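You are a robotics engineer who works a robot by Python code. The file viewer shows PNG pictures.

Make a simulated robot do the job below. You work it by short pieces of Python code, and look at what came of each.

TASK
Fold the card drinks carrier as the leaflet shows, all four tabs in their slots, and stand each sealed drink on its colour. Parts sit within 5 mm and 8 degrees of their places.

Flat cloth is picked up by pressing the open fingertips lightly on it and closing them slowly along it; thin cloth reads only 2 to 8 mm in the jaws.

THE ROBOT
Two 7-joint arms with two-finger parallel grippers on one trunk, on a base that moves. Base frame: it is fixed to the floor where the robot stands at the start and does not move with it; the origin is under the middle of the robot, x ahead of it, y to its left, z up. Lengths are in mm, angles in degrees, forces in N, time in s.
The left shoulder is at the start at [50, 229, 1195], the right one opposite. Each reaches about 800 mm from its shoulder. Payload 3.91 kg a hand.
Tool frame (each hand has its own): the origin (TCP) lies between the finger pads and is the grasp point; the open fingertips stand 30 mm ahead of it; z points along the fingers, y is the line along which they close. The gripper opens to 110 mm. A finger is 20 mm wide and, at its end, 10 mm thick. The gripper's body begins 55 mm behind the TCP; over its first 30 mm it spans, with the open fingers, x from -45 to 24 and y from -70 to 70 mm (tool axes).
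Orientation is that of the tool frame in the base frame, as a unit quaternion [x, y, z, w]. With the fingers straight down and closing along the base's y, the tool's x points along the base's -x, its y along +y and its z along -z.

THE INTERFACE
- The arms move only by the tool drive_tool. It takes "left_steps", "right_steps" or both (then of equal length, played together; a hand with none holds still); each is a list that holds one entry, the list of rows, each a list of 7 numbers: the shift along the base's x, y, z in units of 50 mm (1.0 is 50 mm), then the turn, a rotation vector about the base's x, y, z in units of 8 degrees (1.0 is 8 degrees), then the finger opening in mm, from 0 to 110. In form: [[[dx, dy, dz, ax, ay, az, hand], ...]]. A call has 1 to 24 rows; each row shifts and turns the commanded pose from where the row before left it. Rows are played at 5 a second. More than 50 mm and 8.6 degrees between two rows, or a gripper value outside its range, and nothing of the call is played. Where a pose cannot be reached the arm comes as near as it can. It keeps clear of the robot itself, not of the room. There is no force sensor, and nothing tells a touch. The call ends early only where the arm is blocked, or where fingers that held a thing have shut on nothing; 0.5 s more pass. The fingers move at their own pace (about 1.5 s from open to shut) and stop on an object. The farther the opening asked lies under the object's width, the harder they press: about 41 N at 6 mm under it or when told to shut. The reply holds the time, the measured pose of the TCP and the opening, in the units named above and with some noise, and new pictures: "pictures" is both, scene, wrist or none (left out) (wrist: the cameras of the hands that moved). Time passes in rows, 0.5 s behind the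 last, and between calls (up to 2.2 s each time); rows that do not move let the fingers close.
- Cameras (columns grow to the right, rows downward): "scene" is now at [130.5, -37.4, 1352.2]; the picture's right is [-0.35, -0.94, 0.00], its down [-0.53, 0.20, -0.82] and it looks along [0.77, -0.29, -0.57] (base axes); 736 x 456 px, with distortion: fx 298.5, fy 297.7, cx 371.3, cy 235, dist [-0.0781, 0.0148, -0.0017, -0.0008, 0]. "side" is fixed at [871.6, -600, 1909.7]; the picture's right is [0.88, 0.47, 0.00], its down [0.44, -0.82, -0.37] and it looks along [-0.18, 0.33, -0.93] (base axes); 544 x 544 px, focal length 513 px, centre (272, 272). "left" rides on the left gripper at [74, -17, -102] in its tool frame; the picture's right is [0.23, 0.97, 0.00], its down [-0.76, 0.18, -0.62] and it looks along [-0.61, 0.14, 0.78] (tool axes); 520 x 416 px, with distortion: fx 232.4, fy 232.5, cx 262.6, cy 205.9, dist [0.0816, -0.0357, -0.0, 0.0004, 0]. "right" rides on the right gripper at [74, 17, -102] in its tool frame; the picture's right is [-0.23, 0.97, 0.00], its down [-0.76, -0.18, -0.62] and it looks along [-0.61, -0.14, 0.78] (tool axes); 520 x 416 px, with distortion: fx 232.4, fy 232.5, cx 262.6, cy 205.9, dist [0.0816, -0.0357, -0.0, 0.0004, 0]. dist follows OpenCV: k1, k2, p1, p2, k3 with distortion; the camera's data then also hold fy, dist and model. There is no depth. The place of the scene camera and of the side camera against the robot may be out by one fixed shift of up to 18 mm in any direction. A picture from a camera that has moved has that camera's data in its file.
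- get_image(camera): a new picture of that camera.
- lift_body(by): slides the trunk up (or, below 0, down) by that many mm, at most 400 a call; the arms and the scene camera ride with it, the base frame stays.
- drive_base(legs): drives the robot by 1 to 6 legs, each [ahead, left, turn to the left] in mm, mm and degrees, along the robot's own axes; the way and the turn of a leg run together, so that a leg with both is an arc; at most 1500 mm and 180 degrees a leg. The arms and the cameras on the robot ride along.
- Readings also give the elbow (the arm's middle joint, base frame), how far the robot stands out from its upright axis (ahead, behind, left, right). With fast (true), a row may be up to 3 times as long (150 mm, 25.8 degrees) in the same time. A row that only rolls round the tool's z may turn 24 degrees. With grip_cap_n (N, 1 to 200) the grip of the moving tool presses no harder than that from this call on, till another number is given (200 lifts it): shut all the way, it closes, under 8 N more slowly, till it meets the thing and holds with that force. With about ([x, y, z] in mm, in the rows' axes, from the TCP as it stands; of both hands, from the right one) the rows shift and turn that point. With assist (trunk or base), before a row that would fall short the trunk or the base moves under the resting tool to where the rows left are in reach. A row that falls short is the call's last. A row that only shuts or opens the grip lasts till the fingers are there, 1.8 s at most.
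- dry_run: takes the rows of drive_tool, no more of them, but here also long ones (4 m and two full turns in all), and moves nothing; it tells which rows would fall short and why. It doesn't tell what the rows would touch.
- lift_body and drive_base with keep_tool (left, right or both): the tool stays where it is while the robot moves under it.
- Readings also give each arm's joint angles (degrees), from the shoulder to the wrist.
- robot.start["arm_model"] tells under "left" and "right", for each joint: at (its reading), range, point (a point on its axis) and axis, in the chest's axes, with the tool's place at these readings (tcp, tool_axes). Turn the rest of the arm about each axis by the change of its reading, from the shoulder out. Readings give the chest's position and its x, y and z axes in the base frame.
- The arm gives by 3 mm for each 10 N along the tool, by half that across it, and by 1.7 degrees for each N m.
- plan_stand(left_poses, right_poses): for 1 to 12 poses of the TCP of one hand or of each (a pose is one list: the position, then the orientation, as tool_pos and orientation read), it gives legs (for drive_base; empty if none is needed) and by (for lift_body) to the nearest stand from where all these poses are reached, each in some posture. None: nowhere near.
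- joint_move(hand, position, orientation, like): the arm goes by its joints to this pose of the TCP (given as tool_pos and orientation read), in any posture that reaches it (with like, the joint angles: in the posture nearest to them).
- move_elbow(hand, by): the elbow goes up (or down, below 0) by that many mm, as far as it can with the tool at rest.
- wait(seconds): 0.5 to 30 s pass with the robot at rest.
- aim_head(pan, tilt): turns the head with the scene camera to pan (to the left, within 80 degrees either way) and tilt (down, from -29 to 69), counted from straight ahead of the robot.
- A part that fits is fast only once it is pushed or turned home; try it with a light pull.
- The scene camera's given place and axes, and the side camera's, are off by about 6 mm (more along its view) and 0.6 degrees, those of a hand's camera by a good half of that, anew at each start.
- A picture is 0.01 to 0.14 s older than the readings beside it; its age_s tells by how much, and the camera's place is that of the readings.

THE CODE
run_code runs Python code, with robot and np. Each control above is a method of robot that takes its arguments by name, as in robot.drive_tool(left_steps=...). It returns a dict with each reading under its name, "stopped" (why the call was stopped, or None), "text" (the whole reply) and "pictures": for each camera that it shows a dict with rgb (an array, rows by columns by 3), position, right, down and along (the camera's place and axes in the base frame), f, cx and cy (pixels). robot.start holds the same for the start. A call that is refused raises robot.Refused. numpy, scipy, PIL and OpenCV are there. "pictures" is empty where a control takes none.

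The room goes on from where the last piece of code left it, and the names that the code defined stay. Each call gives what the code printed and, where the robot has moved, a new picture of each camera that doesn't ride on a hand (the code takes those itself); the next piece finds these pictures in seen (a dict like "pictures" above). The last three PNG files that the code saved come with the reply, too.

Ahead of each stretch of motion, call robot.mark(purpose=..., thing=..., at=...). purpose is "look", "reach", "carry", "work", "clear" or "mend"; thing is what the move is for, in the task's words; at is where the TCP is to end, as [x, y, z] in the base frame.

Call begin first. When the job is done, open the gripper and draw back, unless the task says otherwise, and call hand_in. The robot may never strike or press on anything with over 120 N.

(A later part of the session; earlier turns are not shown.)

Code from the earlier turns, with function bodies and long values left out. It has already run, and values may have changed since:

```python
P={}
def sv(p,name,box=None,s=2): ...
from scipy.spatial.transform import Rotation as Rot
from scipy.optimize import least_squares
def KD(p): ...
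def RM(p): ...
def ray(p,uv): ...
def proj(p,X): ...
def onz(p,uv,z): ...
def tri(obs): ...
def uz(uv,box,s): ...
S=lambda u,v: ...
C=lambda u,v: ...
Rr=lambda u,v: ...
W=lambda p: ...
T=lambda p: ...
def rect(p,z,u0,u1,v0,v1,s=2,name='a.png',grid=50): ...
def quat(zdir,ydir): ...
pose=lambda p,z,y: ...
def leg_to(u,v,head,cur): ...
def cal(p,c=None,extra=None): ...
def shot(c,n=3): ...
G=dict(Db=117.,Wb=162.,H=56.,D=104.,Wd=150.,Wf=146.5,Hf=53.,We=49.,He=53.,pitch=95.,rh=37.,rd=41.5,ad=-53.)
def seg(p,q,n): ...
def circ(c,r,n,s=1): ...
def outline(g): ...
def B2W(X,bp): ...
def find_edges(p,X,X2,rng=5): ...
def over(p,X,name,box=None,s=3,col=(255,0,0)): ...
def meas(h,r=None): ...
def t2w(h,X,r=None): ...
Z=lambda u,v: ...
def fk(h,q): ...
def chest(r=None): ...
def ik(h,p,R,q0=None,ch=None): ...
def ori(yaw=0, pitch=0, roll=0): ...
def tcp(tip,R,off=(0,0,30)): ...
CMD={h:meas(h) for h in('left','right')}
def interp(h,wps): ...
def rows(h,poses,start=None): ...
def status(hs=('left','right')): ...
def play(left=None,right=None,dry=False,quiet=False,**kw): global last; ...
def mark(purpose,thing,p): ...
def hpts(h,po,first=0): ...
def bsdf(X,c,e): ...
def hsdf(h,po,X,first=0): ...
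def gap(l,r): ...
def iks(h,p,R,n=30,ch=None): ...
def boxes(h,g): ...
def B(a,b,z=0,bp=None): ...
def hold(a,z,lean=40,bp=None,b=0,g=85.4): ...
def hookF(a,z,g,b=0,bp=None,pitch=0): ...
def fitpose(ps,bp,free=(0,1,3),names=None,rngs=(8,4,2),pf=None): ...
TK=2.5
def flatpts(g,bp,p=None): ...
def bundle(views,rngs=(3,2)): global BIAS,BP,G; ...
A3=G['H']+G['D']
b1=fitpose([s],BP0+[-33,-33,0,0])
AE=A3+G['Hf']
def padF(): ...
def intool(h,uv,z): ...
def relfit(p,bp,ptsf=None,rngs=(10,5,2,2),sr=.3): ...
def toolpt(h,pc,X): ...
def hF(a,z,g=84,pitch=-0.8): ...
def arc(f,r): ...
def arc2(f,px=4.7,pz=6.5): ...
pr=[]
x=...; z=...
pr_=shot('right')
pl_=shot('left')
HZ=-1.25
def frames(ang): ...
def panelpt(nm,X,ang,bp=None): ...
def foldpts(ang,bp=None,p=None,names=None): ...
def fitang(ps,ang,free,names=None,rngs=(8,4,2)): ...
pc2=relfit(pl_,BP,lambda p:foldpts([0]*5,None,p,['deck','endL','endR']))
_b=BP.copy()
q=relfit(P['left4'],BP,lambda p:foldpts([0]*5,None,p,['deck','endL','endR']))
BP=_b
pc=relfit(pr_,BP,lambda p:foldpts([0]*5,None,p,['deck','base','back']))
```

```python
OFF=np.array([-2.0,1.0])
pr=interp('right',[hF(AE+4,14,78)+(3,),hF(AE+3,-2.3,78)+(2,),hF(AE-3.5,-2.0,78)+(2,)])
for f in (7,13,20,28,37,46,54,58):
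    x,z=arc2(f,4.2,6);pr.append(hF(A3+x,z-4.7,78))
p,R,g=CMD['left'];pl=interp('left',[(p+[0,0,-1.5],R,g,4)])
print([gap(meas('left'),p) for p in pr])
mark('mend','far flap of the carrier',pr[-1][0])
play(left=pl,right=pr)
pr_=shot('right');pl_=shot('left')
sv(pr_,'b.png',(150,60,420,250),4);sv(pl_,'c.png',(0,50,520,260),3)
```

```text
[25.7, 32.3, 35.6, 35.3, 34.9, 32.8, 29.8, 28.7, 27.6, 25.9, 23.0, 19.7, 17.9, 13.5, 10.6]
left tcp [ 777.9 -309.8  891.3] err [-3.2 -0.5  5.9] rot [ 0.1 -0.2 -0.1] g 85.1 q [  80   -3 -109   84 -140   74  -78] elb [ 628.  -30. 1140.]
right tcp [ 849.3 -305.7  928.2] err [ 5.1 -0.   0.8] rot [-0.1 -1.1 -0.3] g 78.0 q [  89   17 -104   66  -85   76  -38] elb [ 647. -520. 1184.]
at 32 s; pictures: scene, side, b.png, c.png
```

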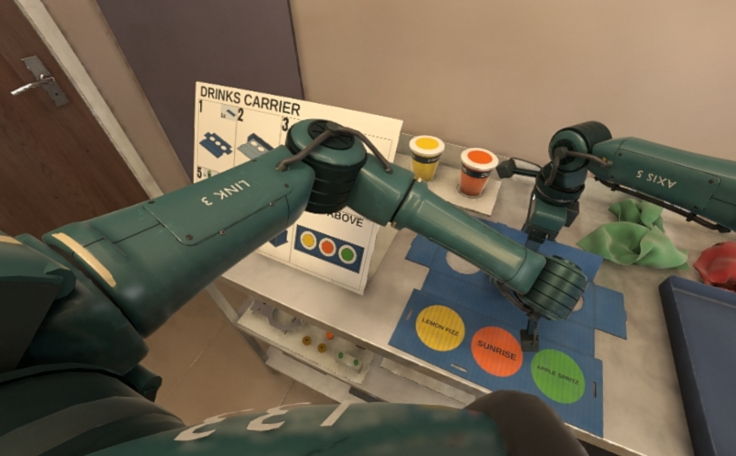

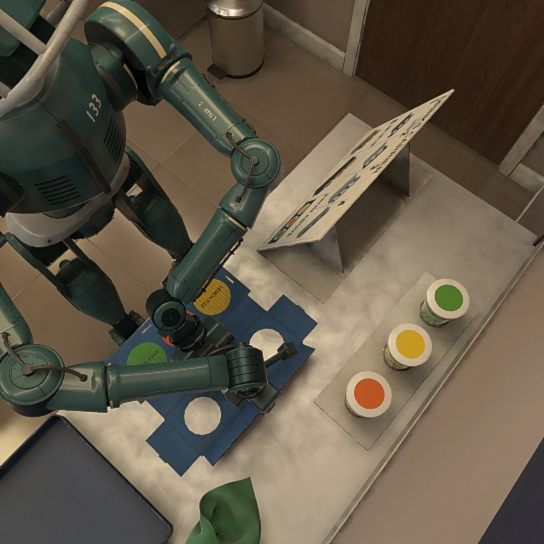

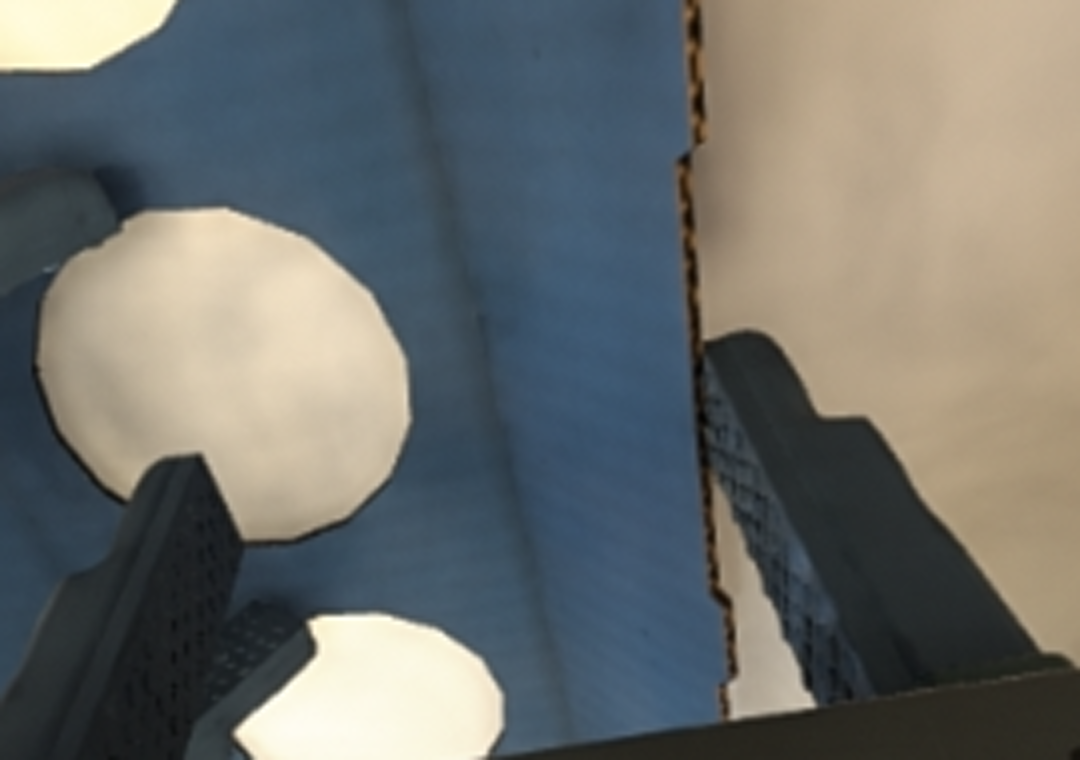

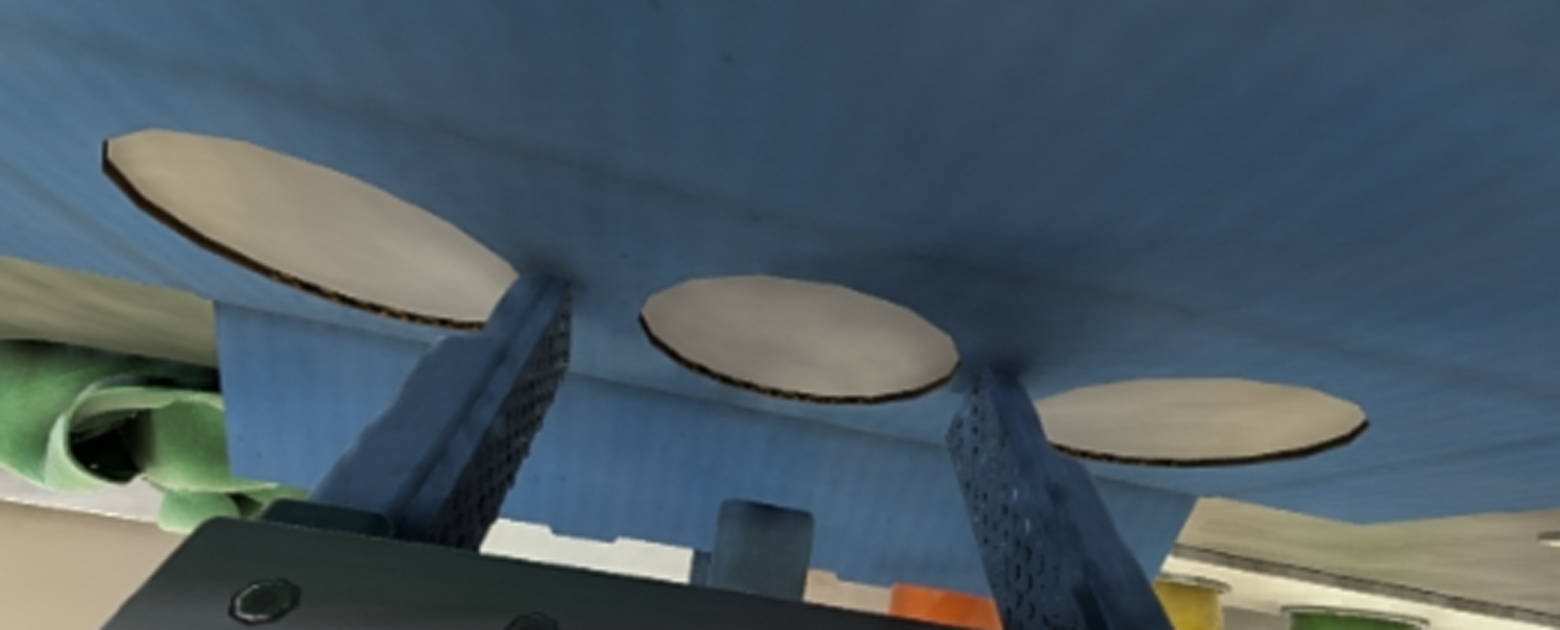

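```python
def leftang(a0,show='c.png'):
    global pl_
    pl_=shot('left');q=relfit(pl_,BP,lambda p:foldpts([0]*5,None,p,['deck']))
    a=fitang([q],[0,0,a0,0,0],[2],['front']);over(q,foldpts(a,None,q,['front','deck'])[0],show,(0,50,520,260),3);return a[2]
leftang(52)
pr=[hF(A3+20,36.5,68),hF(A3+13,38.5,56),hF(A3+6,39,44),hF(A3-1,39,32),hF(A3-7,38.5,20),hF(A3-11,38,20),hF(A3-12,38,20)]
print([gap(meas('left'),p) for p in pr])
mark('work','far flap of the carrier',pr[-1][0])
play(right=pr);status(['left'])
leftang(103);pr_=shot('right');sv(pr_,'b.png',(100,0,420,260),3)
```

```text
rel [-0.19, 0.36, -0.85, -0.03, 0.08, -0.01] 44 0.19
ang [ 0.   0.  53.6  0.   0. ] 14 0.13
[14.9, 17.0, 16.5, 15.7, 15.3, 11.9, 11.2]
right tcp [ 837.8 -306.1  934.2] err [ 2.7 -0.5  3.5] rot [ 0.1 -0.9 -0.1] g 21.1 q [  90   18 -104   69  -85   77  -36] elb [ 650. -528. 1191.]
left tcp [ 777.9 -309.8  891.3] err [-3.2 -0.5  5.9] rot [ 0.1 -0.2 -0.1] g 85.1 q [  80   -3 -109   84 -140   74  -78] elb [ 629.  -28. 1137.]
rel [-0.16, 0.2, -1.0, -0.08, 0.07, -0.03] 37 0.24
ang [  0.    0.  101.7   0.    0. ] 15 0.2
at 34 s; pictures: scene, side, c.png, b.png
```

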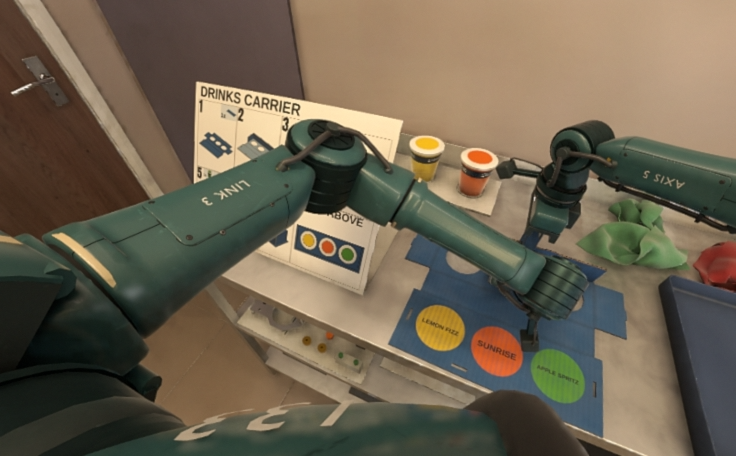

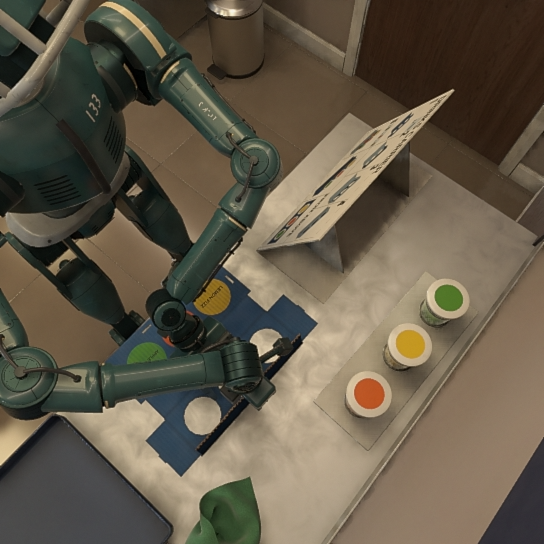

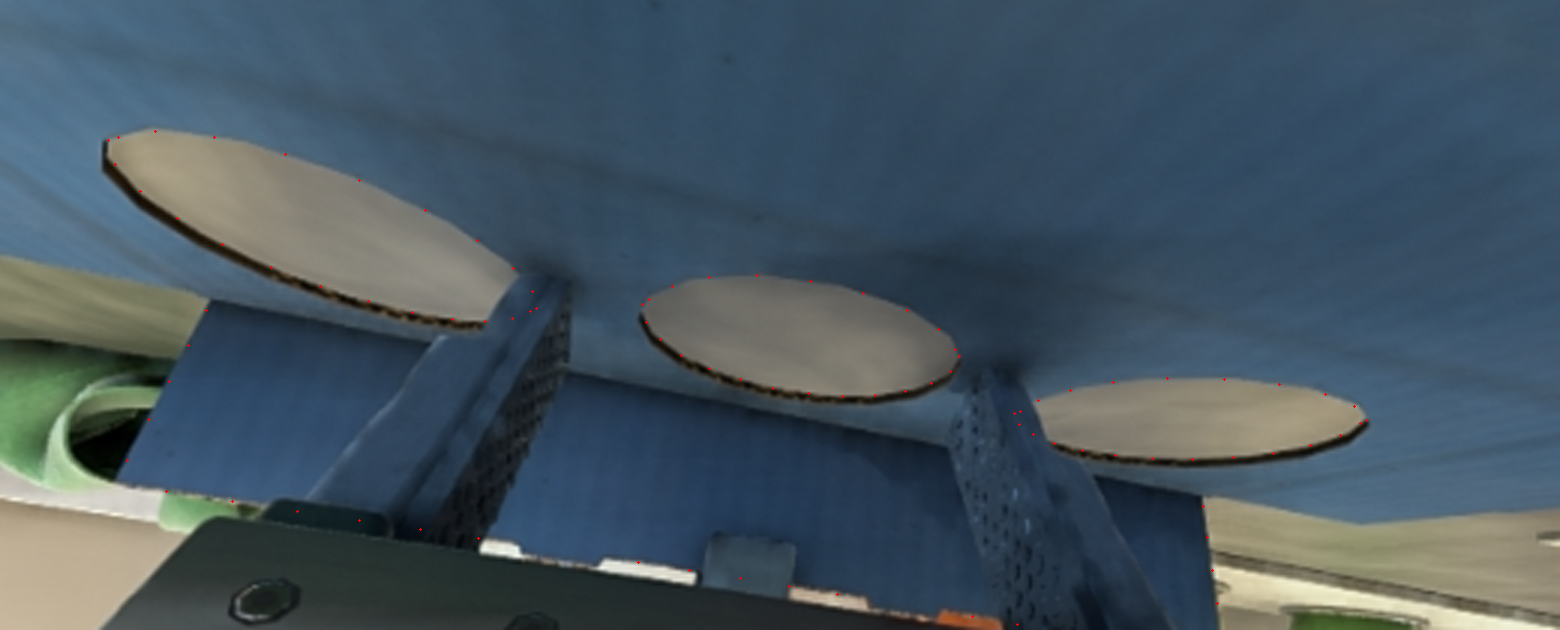

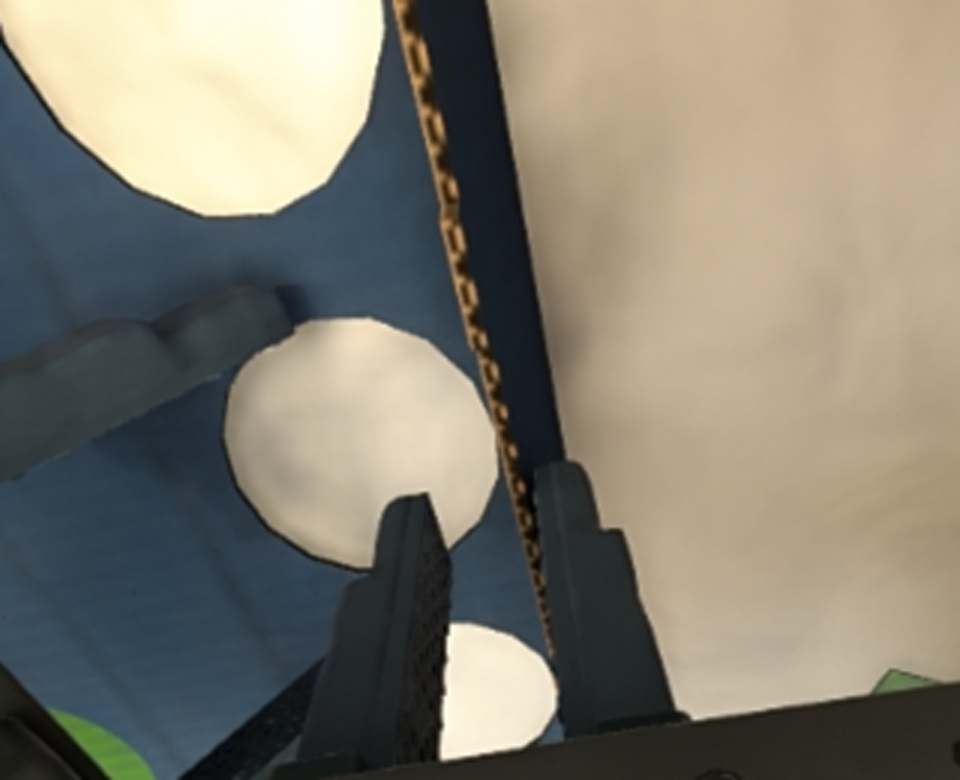

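```python
pr=[hF(A3-6,40,28),hF(A3+2,42,36),hF(A3+10,43,44),hF(A3+16,43,50)]
mark('clear','far flap of the carrier',pr[-1][0])
play(right=pr);status(['left'])
leftang(85);pr_=shot('right');sv(pr_,'b.png',(100,0,420,260),3)
```

```text
right tcp [ 847.1 -305.6  936.1] err [-1.1  0.1  0.2] rot [ 0.  -0.1 -0.2] g 49.8 q [  90   17 -104   65  -84   78  -39] elb [ 649. -517. 1190.]
left tcp [ 777.9 -309.8  891.3] err [-3.2 -0.5  5.9] rot [ 0.1 -0.2 -0.1] g 85.1 q [  80   -3 -109   84 -140   74  -78] elb [ 629.  -28. 1137.]
rel [-0.16, 0.31, -0.9, -0.04, 0.1, -0.01] 40 0.22
ang [ 0.   0.  74.2  0.   0. ] 16 0.28
at 35 s; pictures: scene, side, c.png, b.png
```

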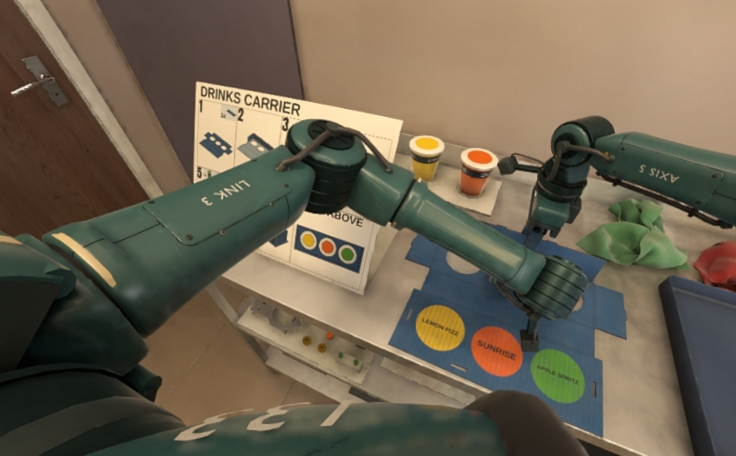

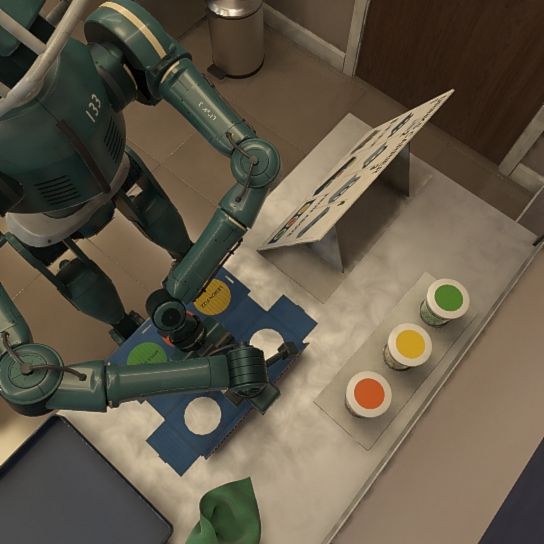

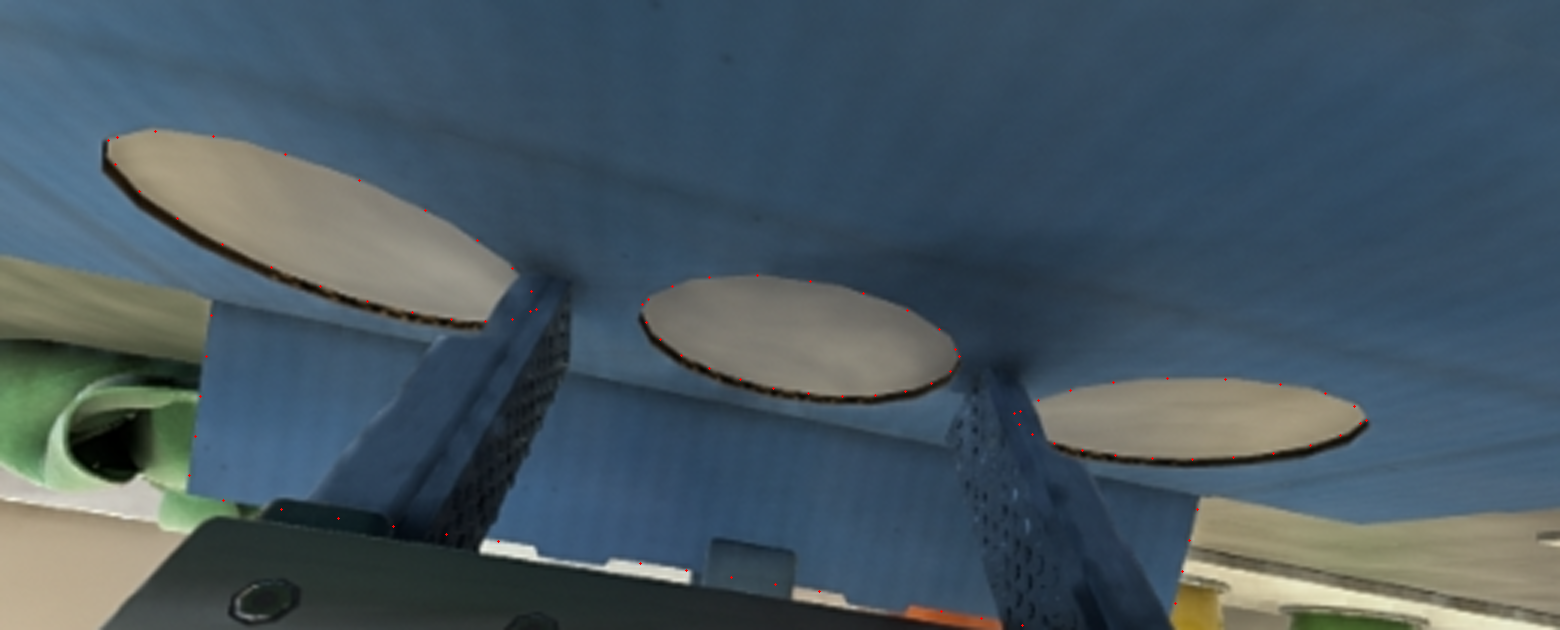

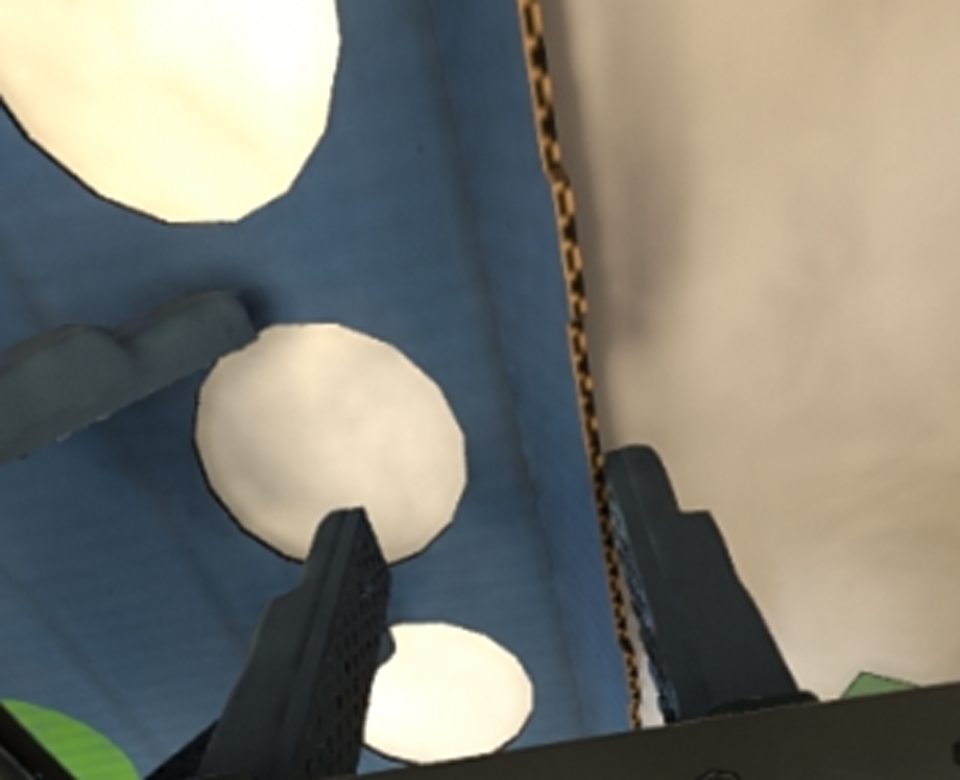

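```python
pr=[hF(A3+8,43,40,-3),hF(A3-2,42,30,-6),hF(A3-11,40,20,-9),hF(A3-19,37.5,20,-12),hF(A3-24,35.5,20,-13),hF(A3-24.5,35.3,20,-13)]
print([gap(meas('left'),p) for p in pr])
mark('work','far flap of the carrier',pr[-1][0])
play(right=pr);status(['left'])
leftang(116,'a.png');pr_=shot('right');sv(pr_,'b.png',(100,0,420,260),3)
```

```text
[26.6, 27.8, 28.7, 26.6, 23.3, 22.8]
right tcp [ 830.5 -306.   933.5] err [ 1.3 -0.6  4.1] rot [ 0.1 -0.8 -0. ] g 20.3 q [  87   13 -102   56  -76   87  -45] elb [ 653. -501. 1180.]
left tcp [ 777.9 -309.8  891.3] err [-3.2 -0.5  5.9] rot [ 0.1 -0.2 -0.1] g 85.1 q [  80   -3 -109   84 -140   74  -78] elb [ 629.  -28. 1137.]
rel [-0.14, 0.24, -0.99, -0.08, 0.08, -0.03] 35 0.23
ang [  0.    0.  122.1   0.    0. ] 17 0.39
at 36 s; pictures: scene, side, a.png, b.png
```

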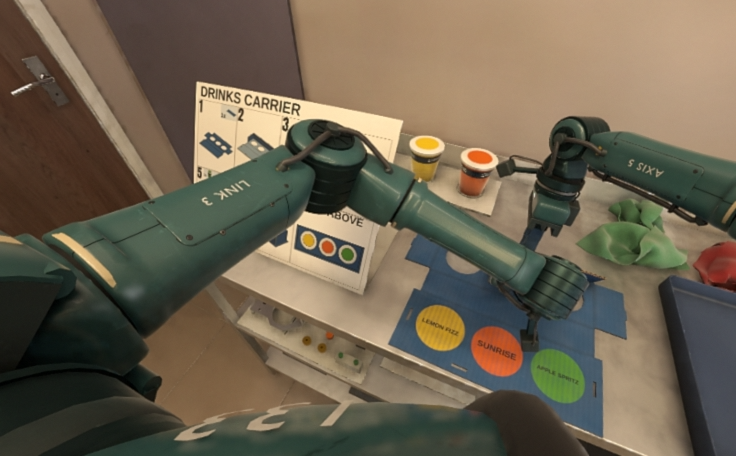

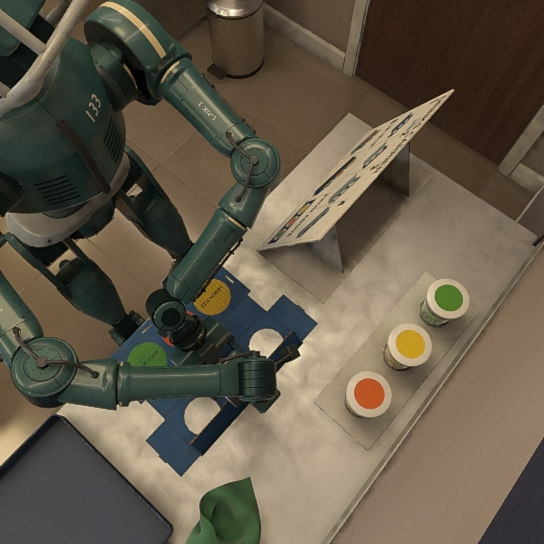

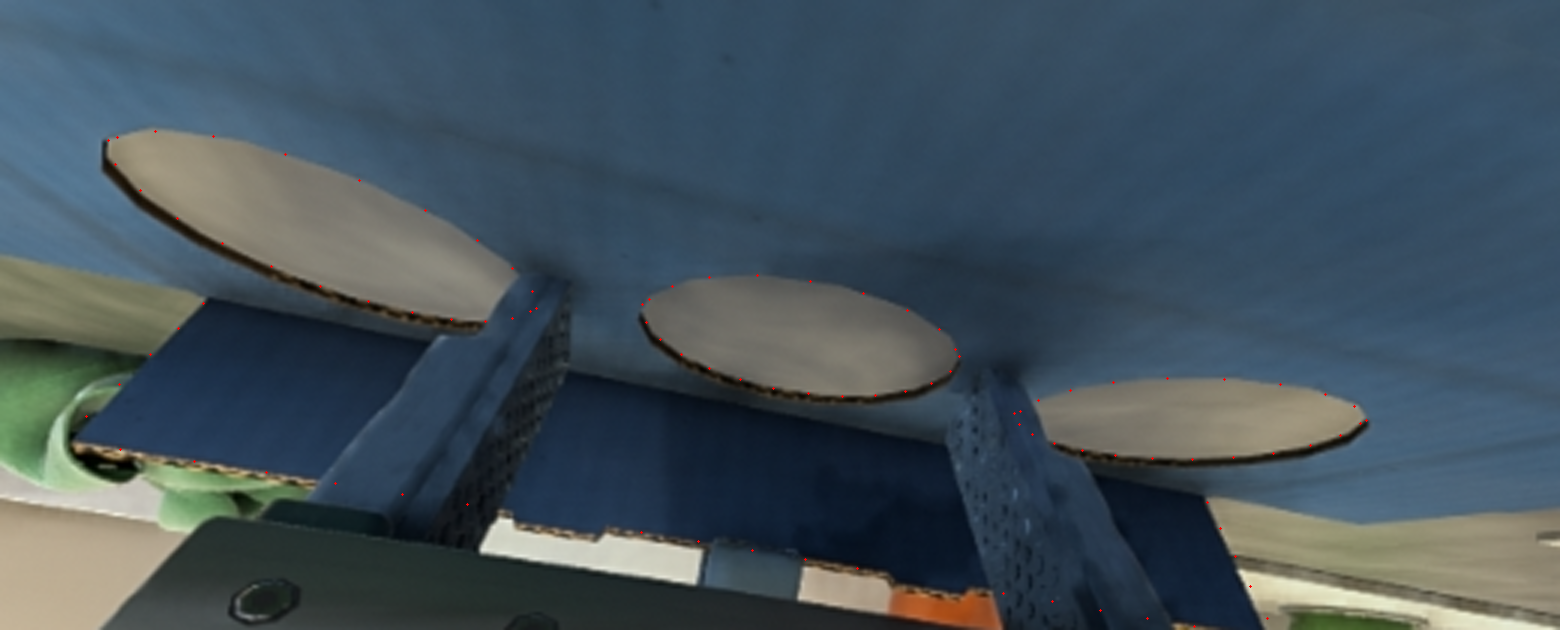

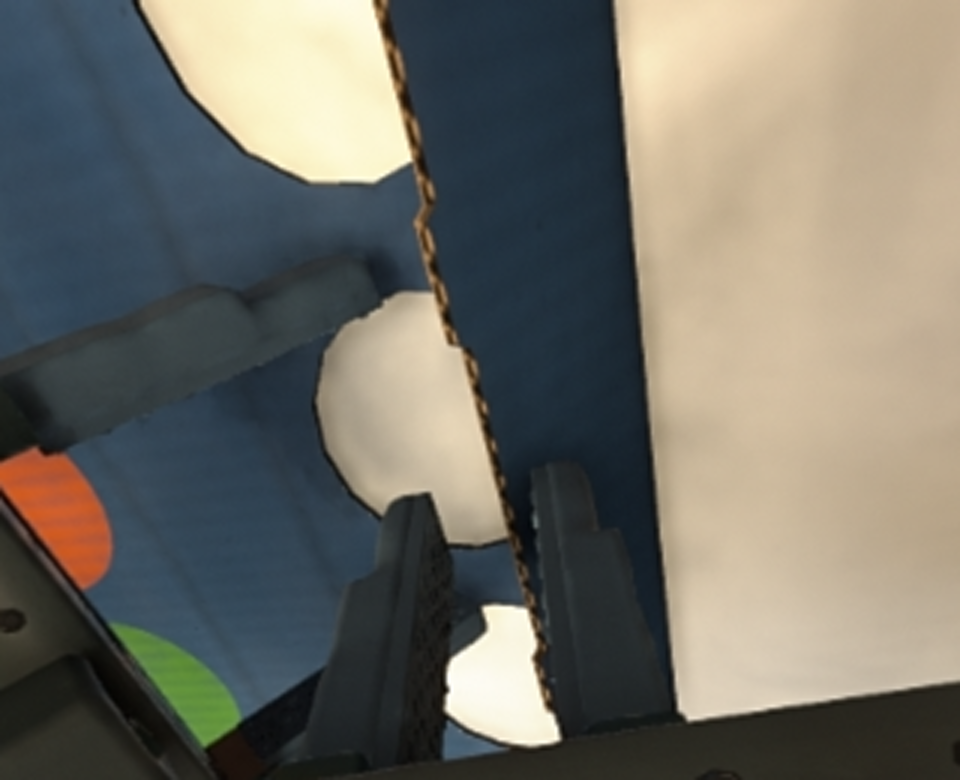

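```python
pr=[hF(A3-17,40,28,-12),hF(A3-6,44,38,-11),hF(A3+5,45,48,-10),hF(A3+14,45,56,-10)]
mark('clear','far flap of the carrier',pr[-1][0])
play(right=pr)
leftang(88,'a.png');pr_=shot('right');sv(pr_,'b.png',(100,0,420,260),3)
```

```text
right tcp [ 849.7 -305.2  941.4] err [ 1.4  0.5 -0.6] rot [-0.2 -0.4 -0.1] g 56.5 q [  88   12 -102   52  -77   87  -47] elb [ 655. -492. 1184.]
rel [-0.09, 0.14, -1.05, -0.08, 0.06, -0.02] 39 0.03
ang [ 0.   0.  74.9  0.   0. ] 17 0.2
at 37 s; pictures: scene, side, a.png, b.png
```

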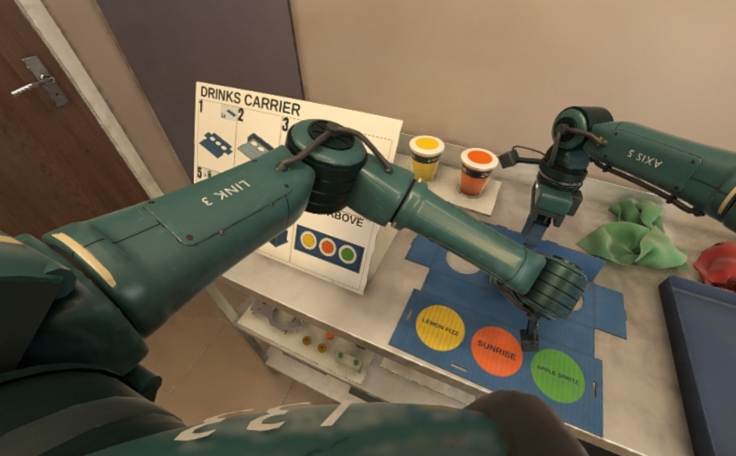

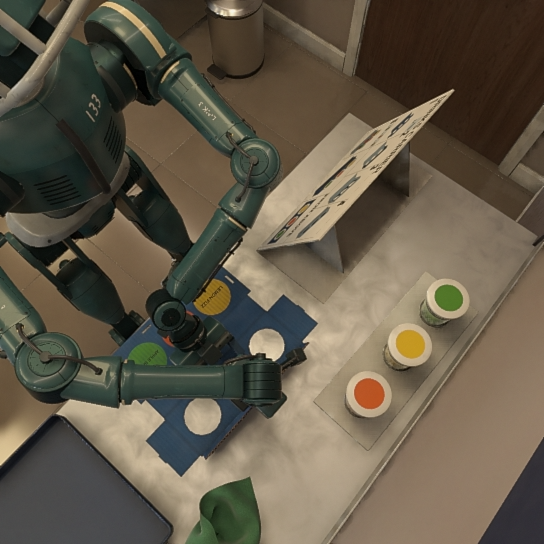

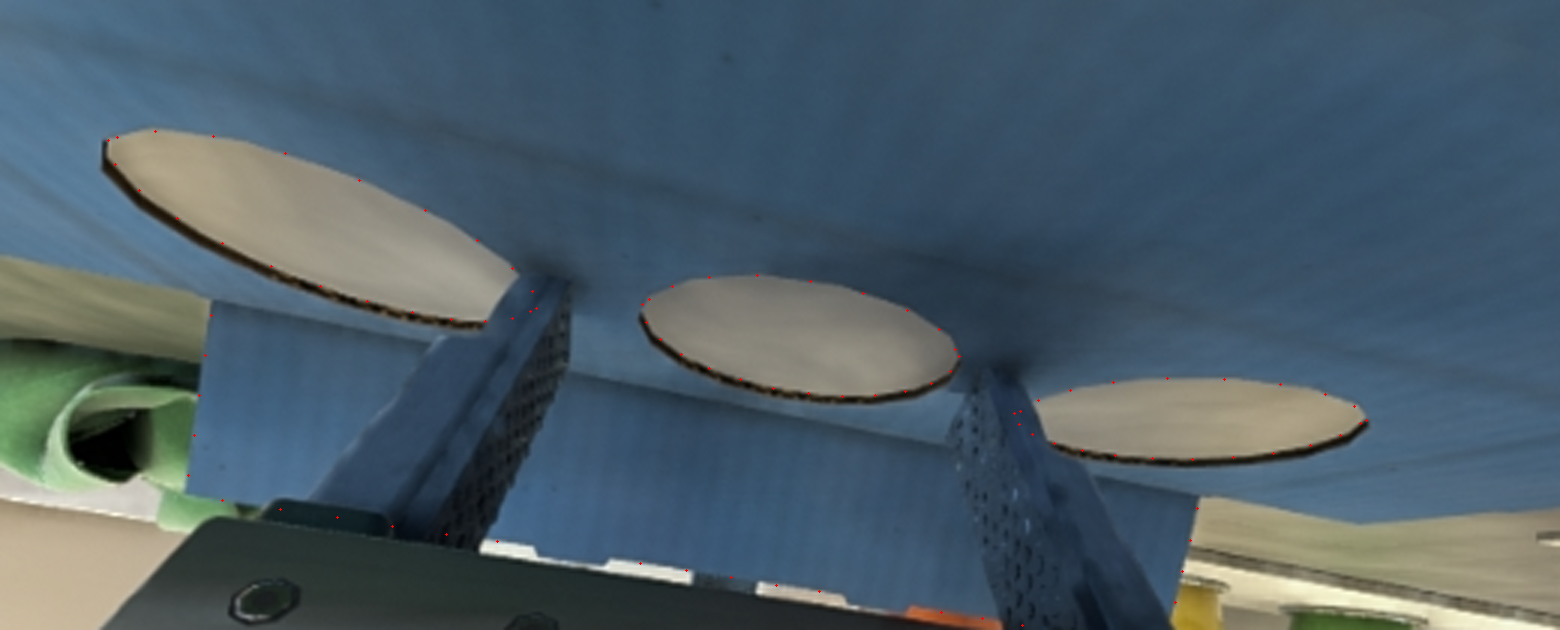

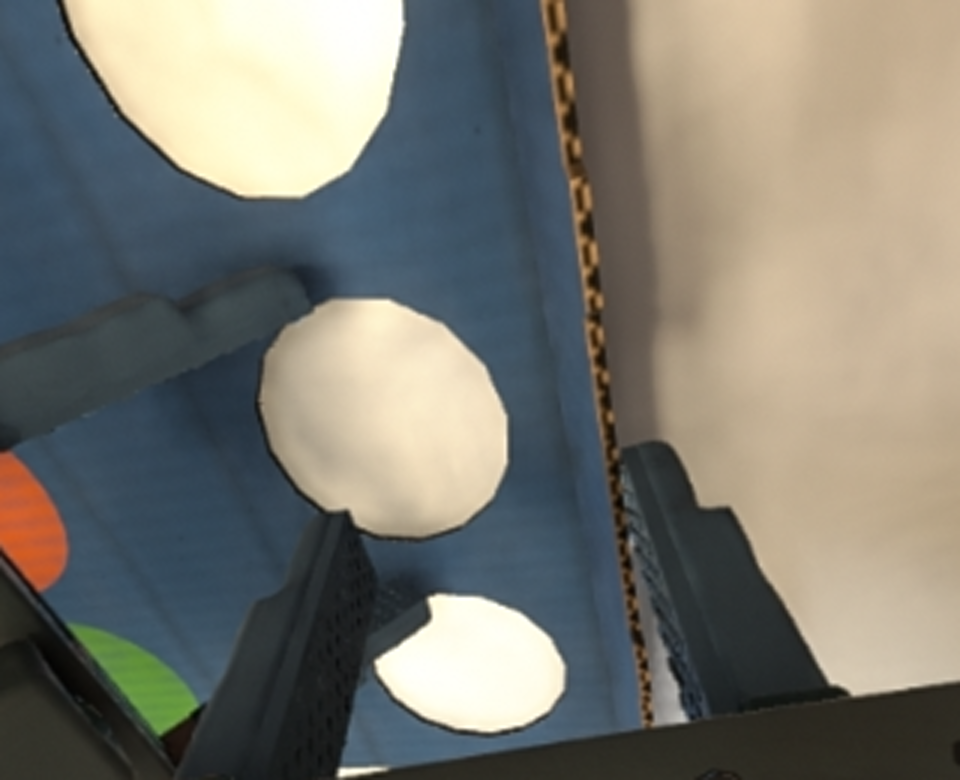

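```python
pr=[hF(A3+24,41,66,-8),hF(A3+34,35,78,-5),hF(A3+43,26,88,-3)]
mark('clear','far flap of the carrier',pr[-1][0])
play(right=pr)
leftang(58,'a.png');pr_=shot('right');sv(pr_,'b.png',(100,0,420,260),3)
```

```text
right tcp [ 858.9 -305.6  921.8] err [1.5 0.2 0.9] rot [0.1 0.  0.1] g 87.7 q [  87   14 -103   57  -82   79  -44] elb [ 651. -502. 1178.]
rel [-0.04, 0.27, -1.19, -0.03, 0.04, -0.02] 44 0.14
ang [ 0.   0.  58.2  0.   0. ] 14 0.25
at 38 s; pictures: scene, side, a.png, b.png
```

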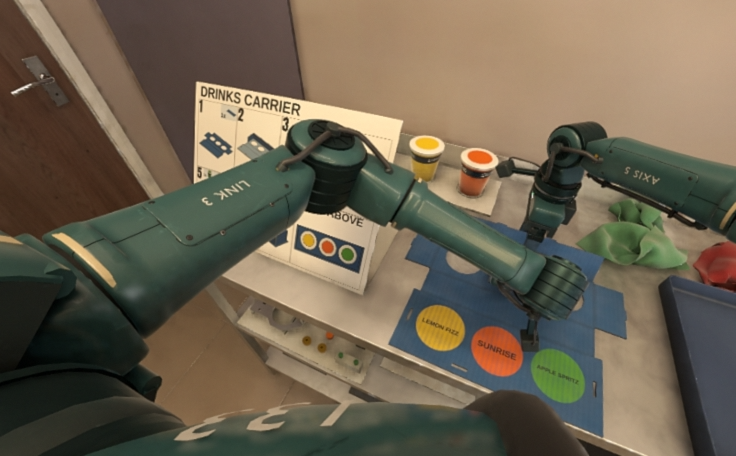

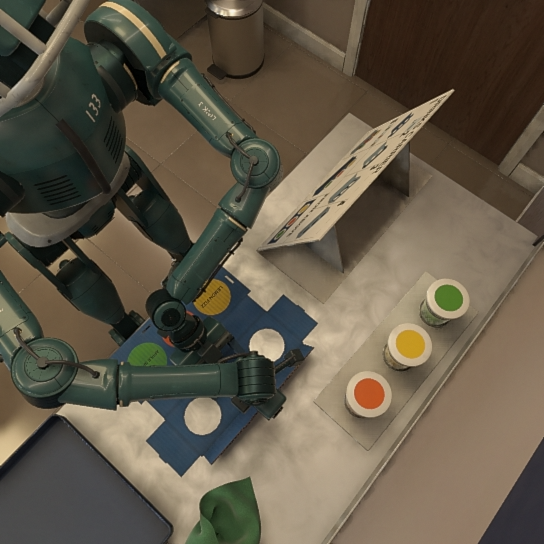

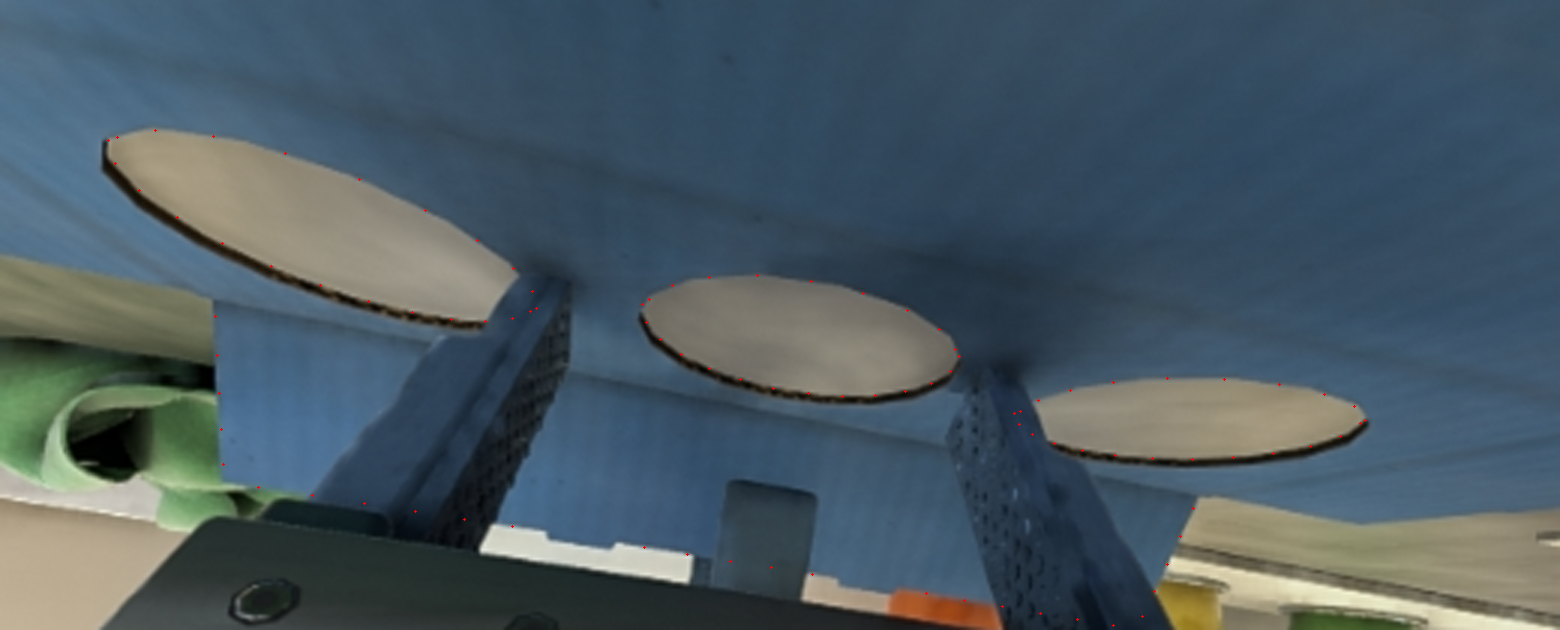

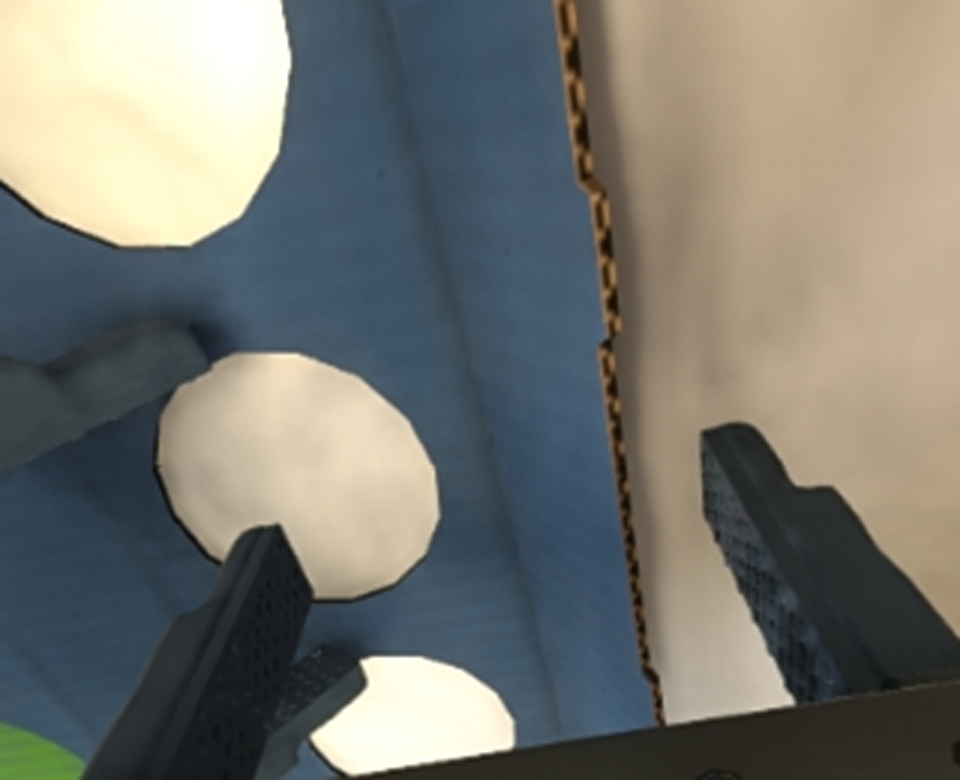

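```python
def pol(f,r): return r*np.cos(np.radians(f)),-1.25+r*np.sin(np.radians(f))
pr=[hF(A3+33,31,76,-4),hF(A3+21,38,62,-7),hF(A3+8,42,48,-10),hF(A3-4,42,34,-13)]
for f,pt in ((110,-16),(124,-19),(137,-21),(148,-23),(155,-24),(156,-24)):
    x,z=pol(f,44.5);pr.append(hF(A3+x,z,20,pt))
gs=[gap(meas('left'),p) for p in pr];print(gs);print(ik('right',*pr[-1][:2]))
assert min(gs)>3
mark('work','far flap of the carrier',pr[-1][0])
play(right=pr);status(['left'])
leftang(150,'a.png');pr_=shot('right');sv(pr_,'b.png',(100,0,420,260),3)
```

```text
[23.6, 28.0, 31.1, 35.6, 38.7, 33.5, 27.0, 22.1, 18.8, 18.1]
(array([  82.3,    6.4, -100.2,   40.4,  -72.4,   96.5,  -53.5]), 0.0, array([ 649.5, -463.6, 1150.4]), array([ 896.4, -305.2, 1084.5]))
right tcp [ 819.5 -305.2  915.3] err [0.3 0.  4.4] rot [ 0.2 -0.  -0.2] g 19.2 q [  83    6 -101   40  -72   97  -54] elb [ 650. -465. 1154.]
left tcp [ 778.3 -309.9  891.3] err [-2.9 -0.5  5.9] rot [ 0.1 -0.3 -0.1] g 85.1 q [  80   -4 -109   84 -140   74  -78] elb [ 629.  -28. 1137.]
rel [1.39, 0.1, -1.75, -0.04, -0.04, 0.06] 34 0.22
ang [  0.    0.  155.4   0.    0. ] 18 0.16
at 41 s; pictures: scene, side, a.png, b.png
```

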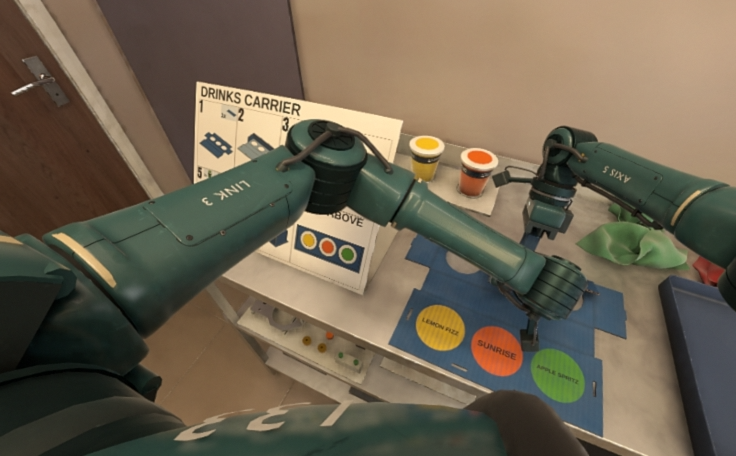

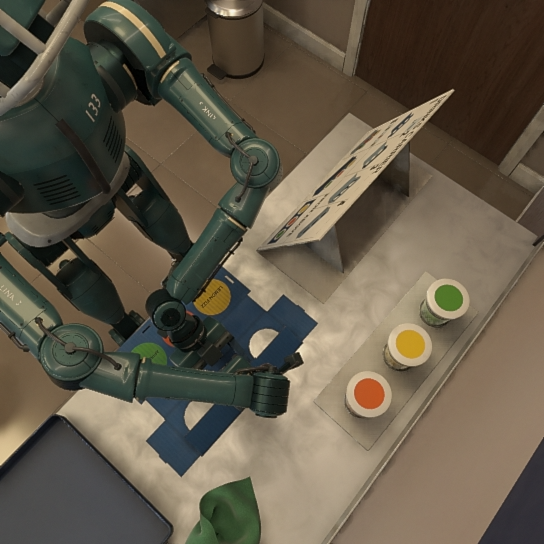

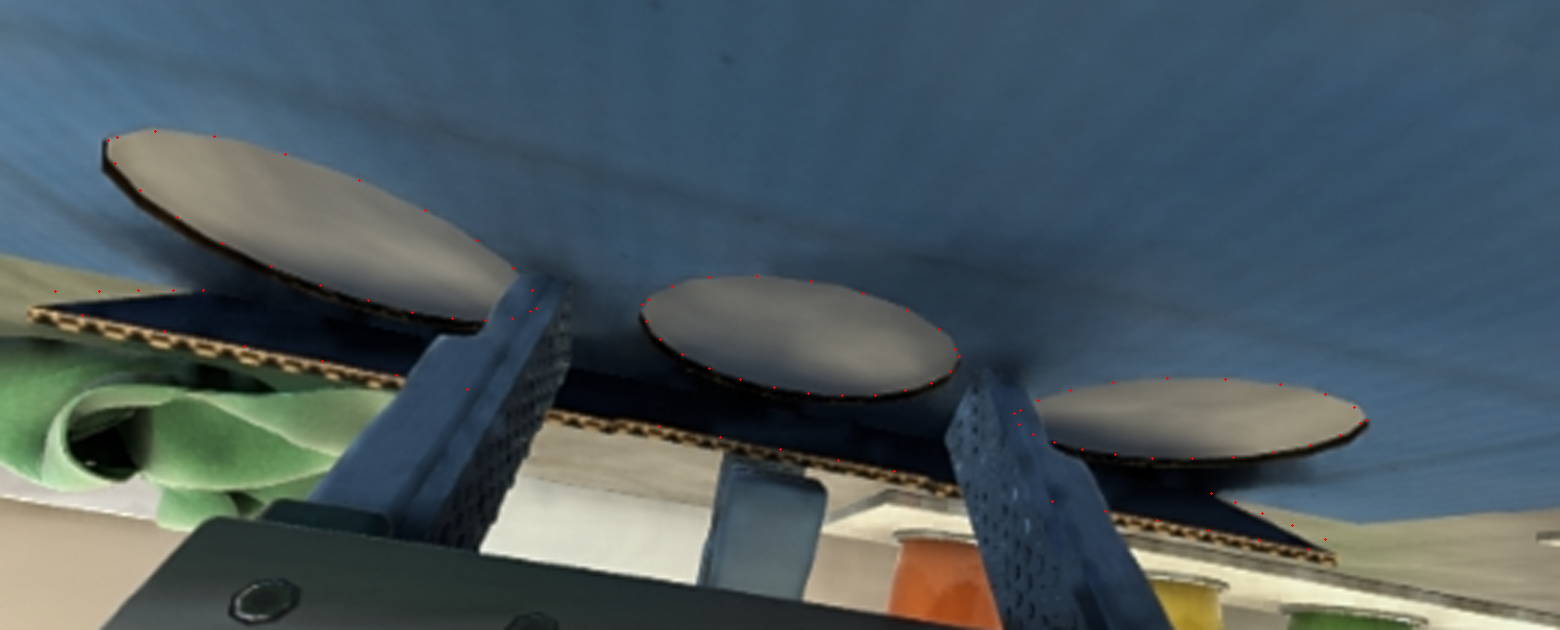

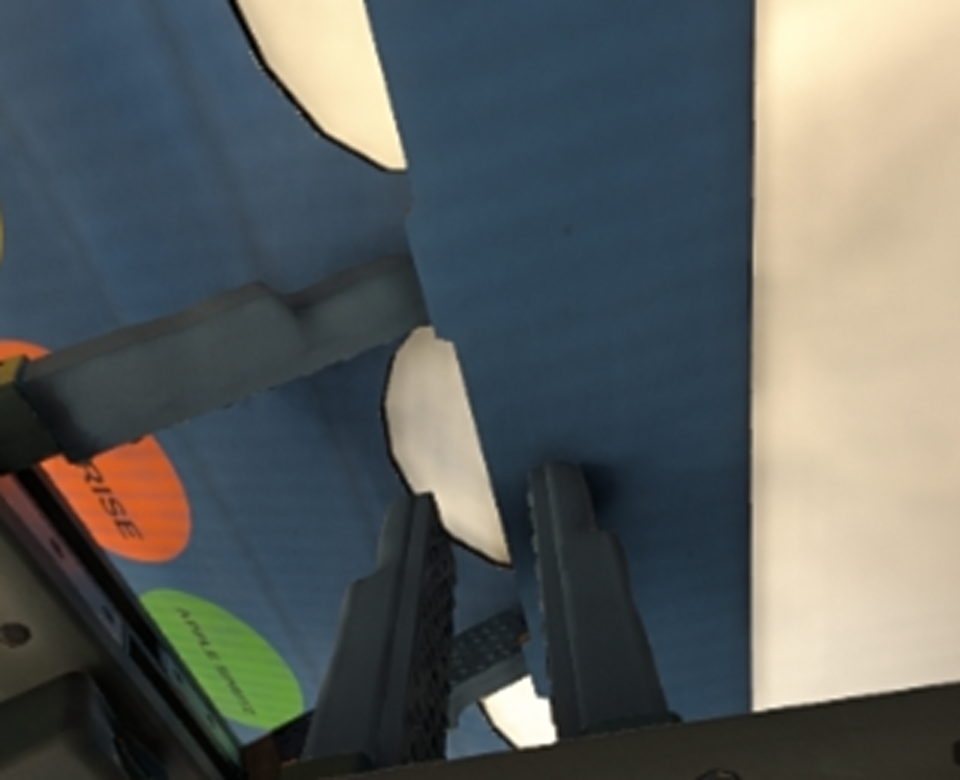

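```python
pr=[]
for f,pt,g in ((142,-22,20),(124,-19,20),(105,-16,28)):
    x,z=pol(f,45.5);pr.append(hF(A3+x,z,g,pt))
pr+=[hF(A3+3,44,42,-13),hF(A3+15,43,56,-10),hF(A3+23,41,64,-9)]
mark('clear','far flap of the carrier',pr[-1][0])
play(right=pr)
leftang(80,'a.png');pr_=shot('right');sv(pr_,'b.png',(100,0,420,260),3)
```

```text
right tcp [ 852.1 -305.4  939.3] err [-0.7  0.3  1.1] rot [ 0.2 -0.2  0. ] g 64.1 q [  88   12 -101   52  -78   86  -48] elb [ 652. -495. 1179.]
rel [1.4, -0.01, -1.73, -0.05, -0.05, 0.05] 39 0.21
ang [ 0.  0. 77.  0.  0.] 16 0.23
at 42 s; pictures: scene, side, a.png, b.png
```

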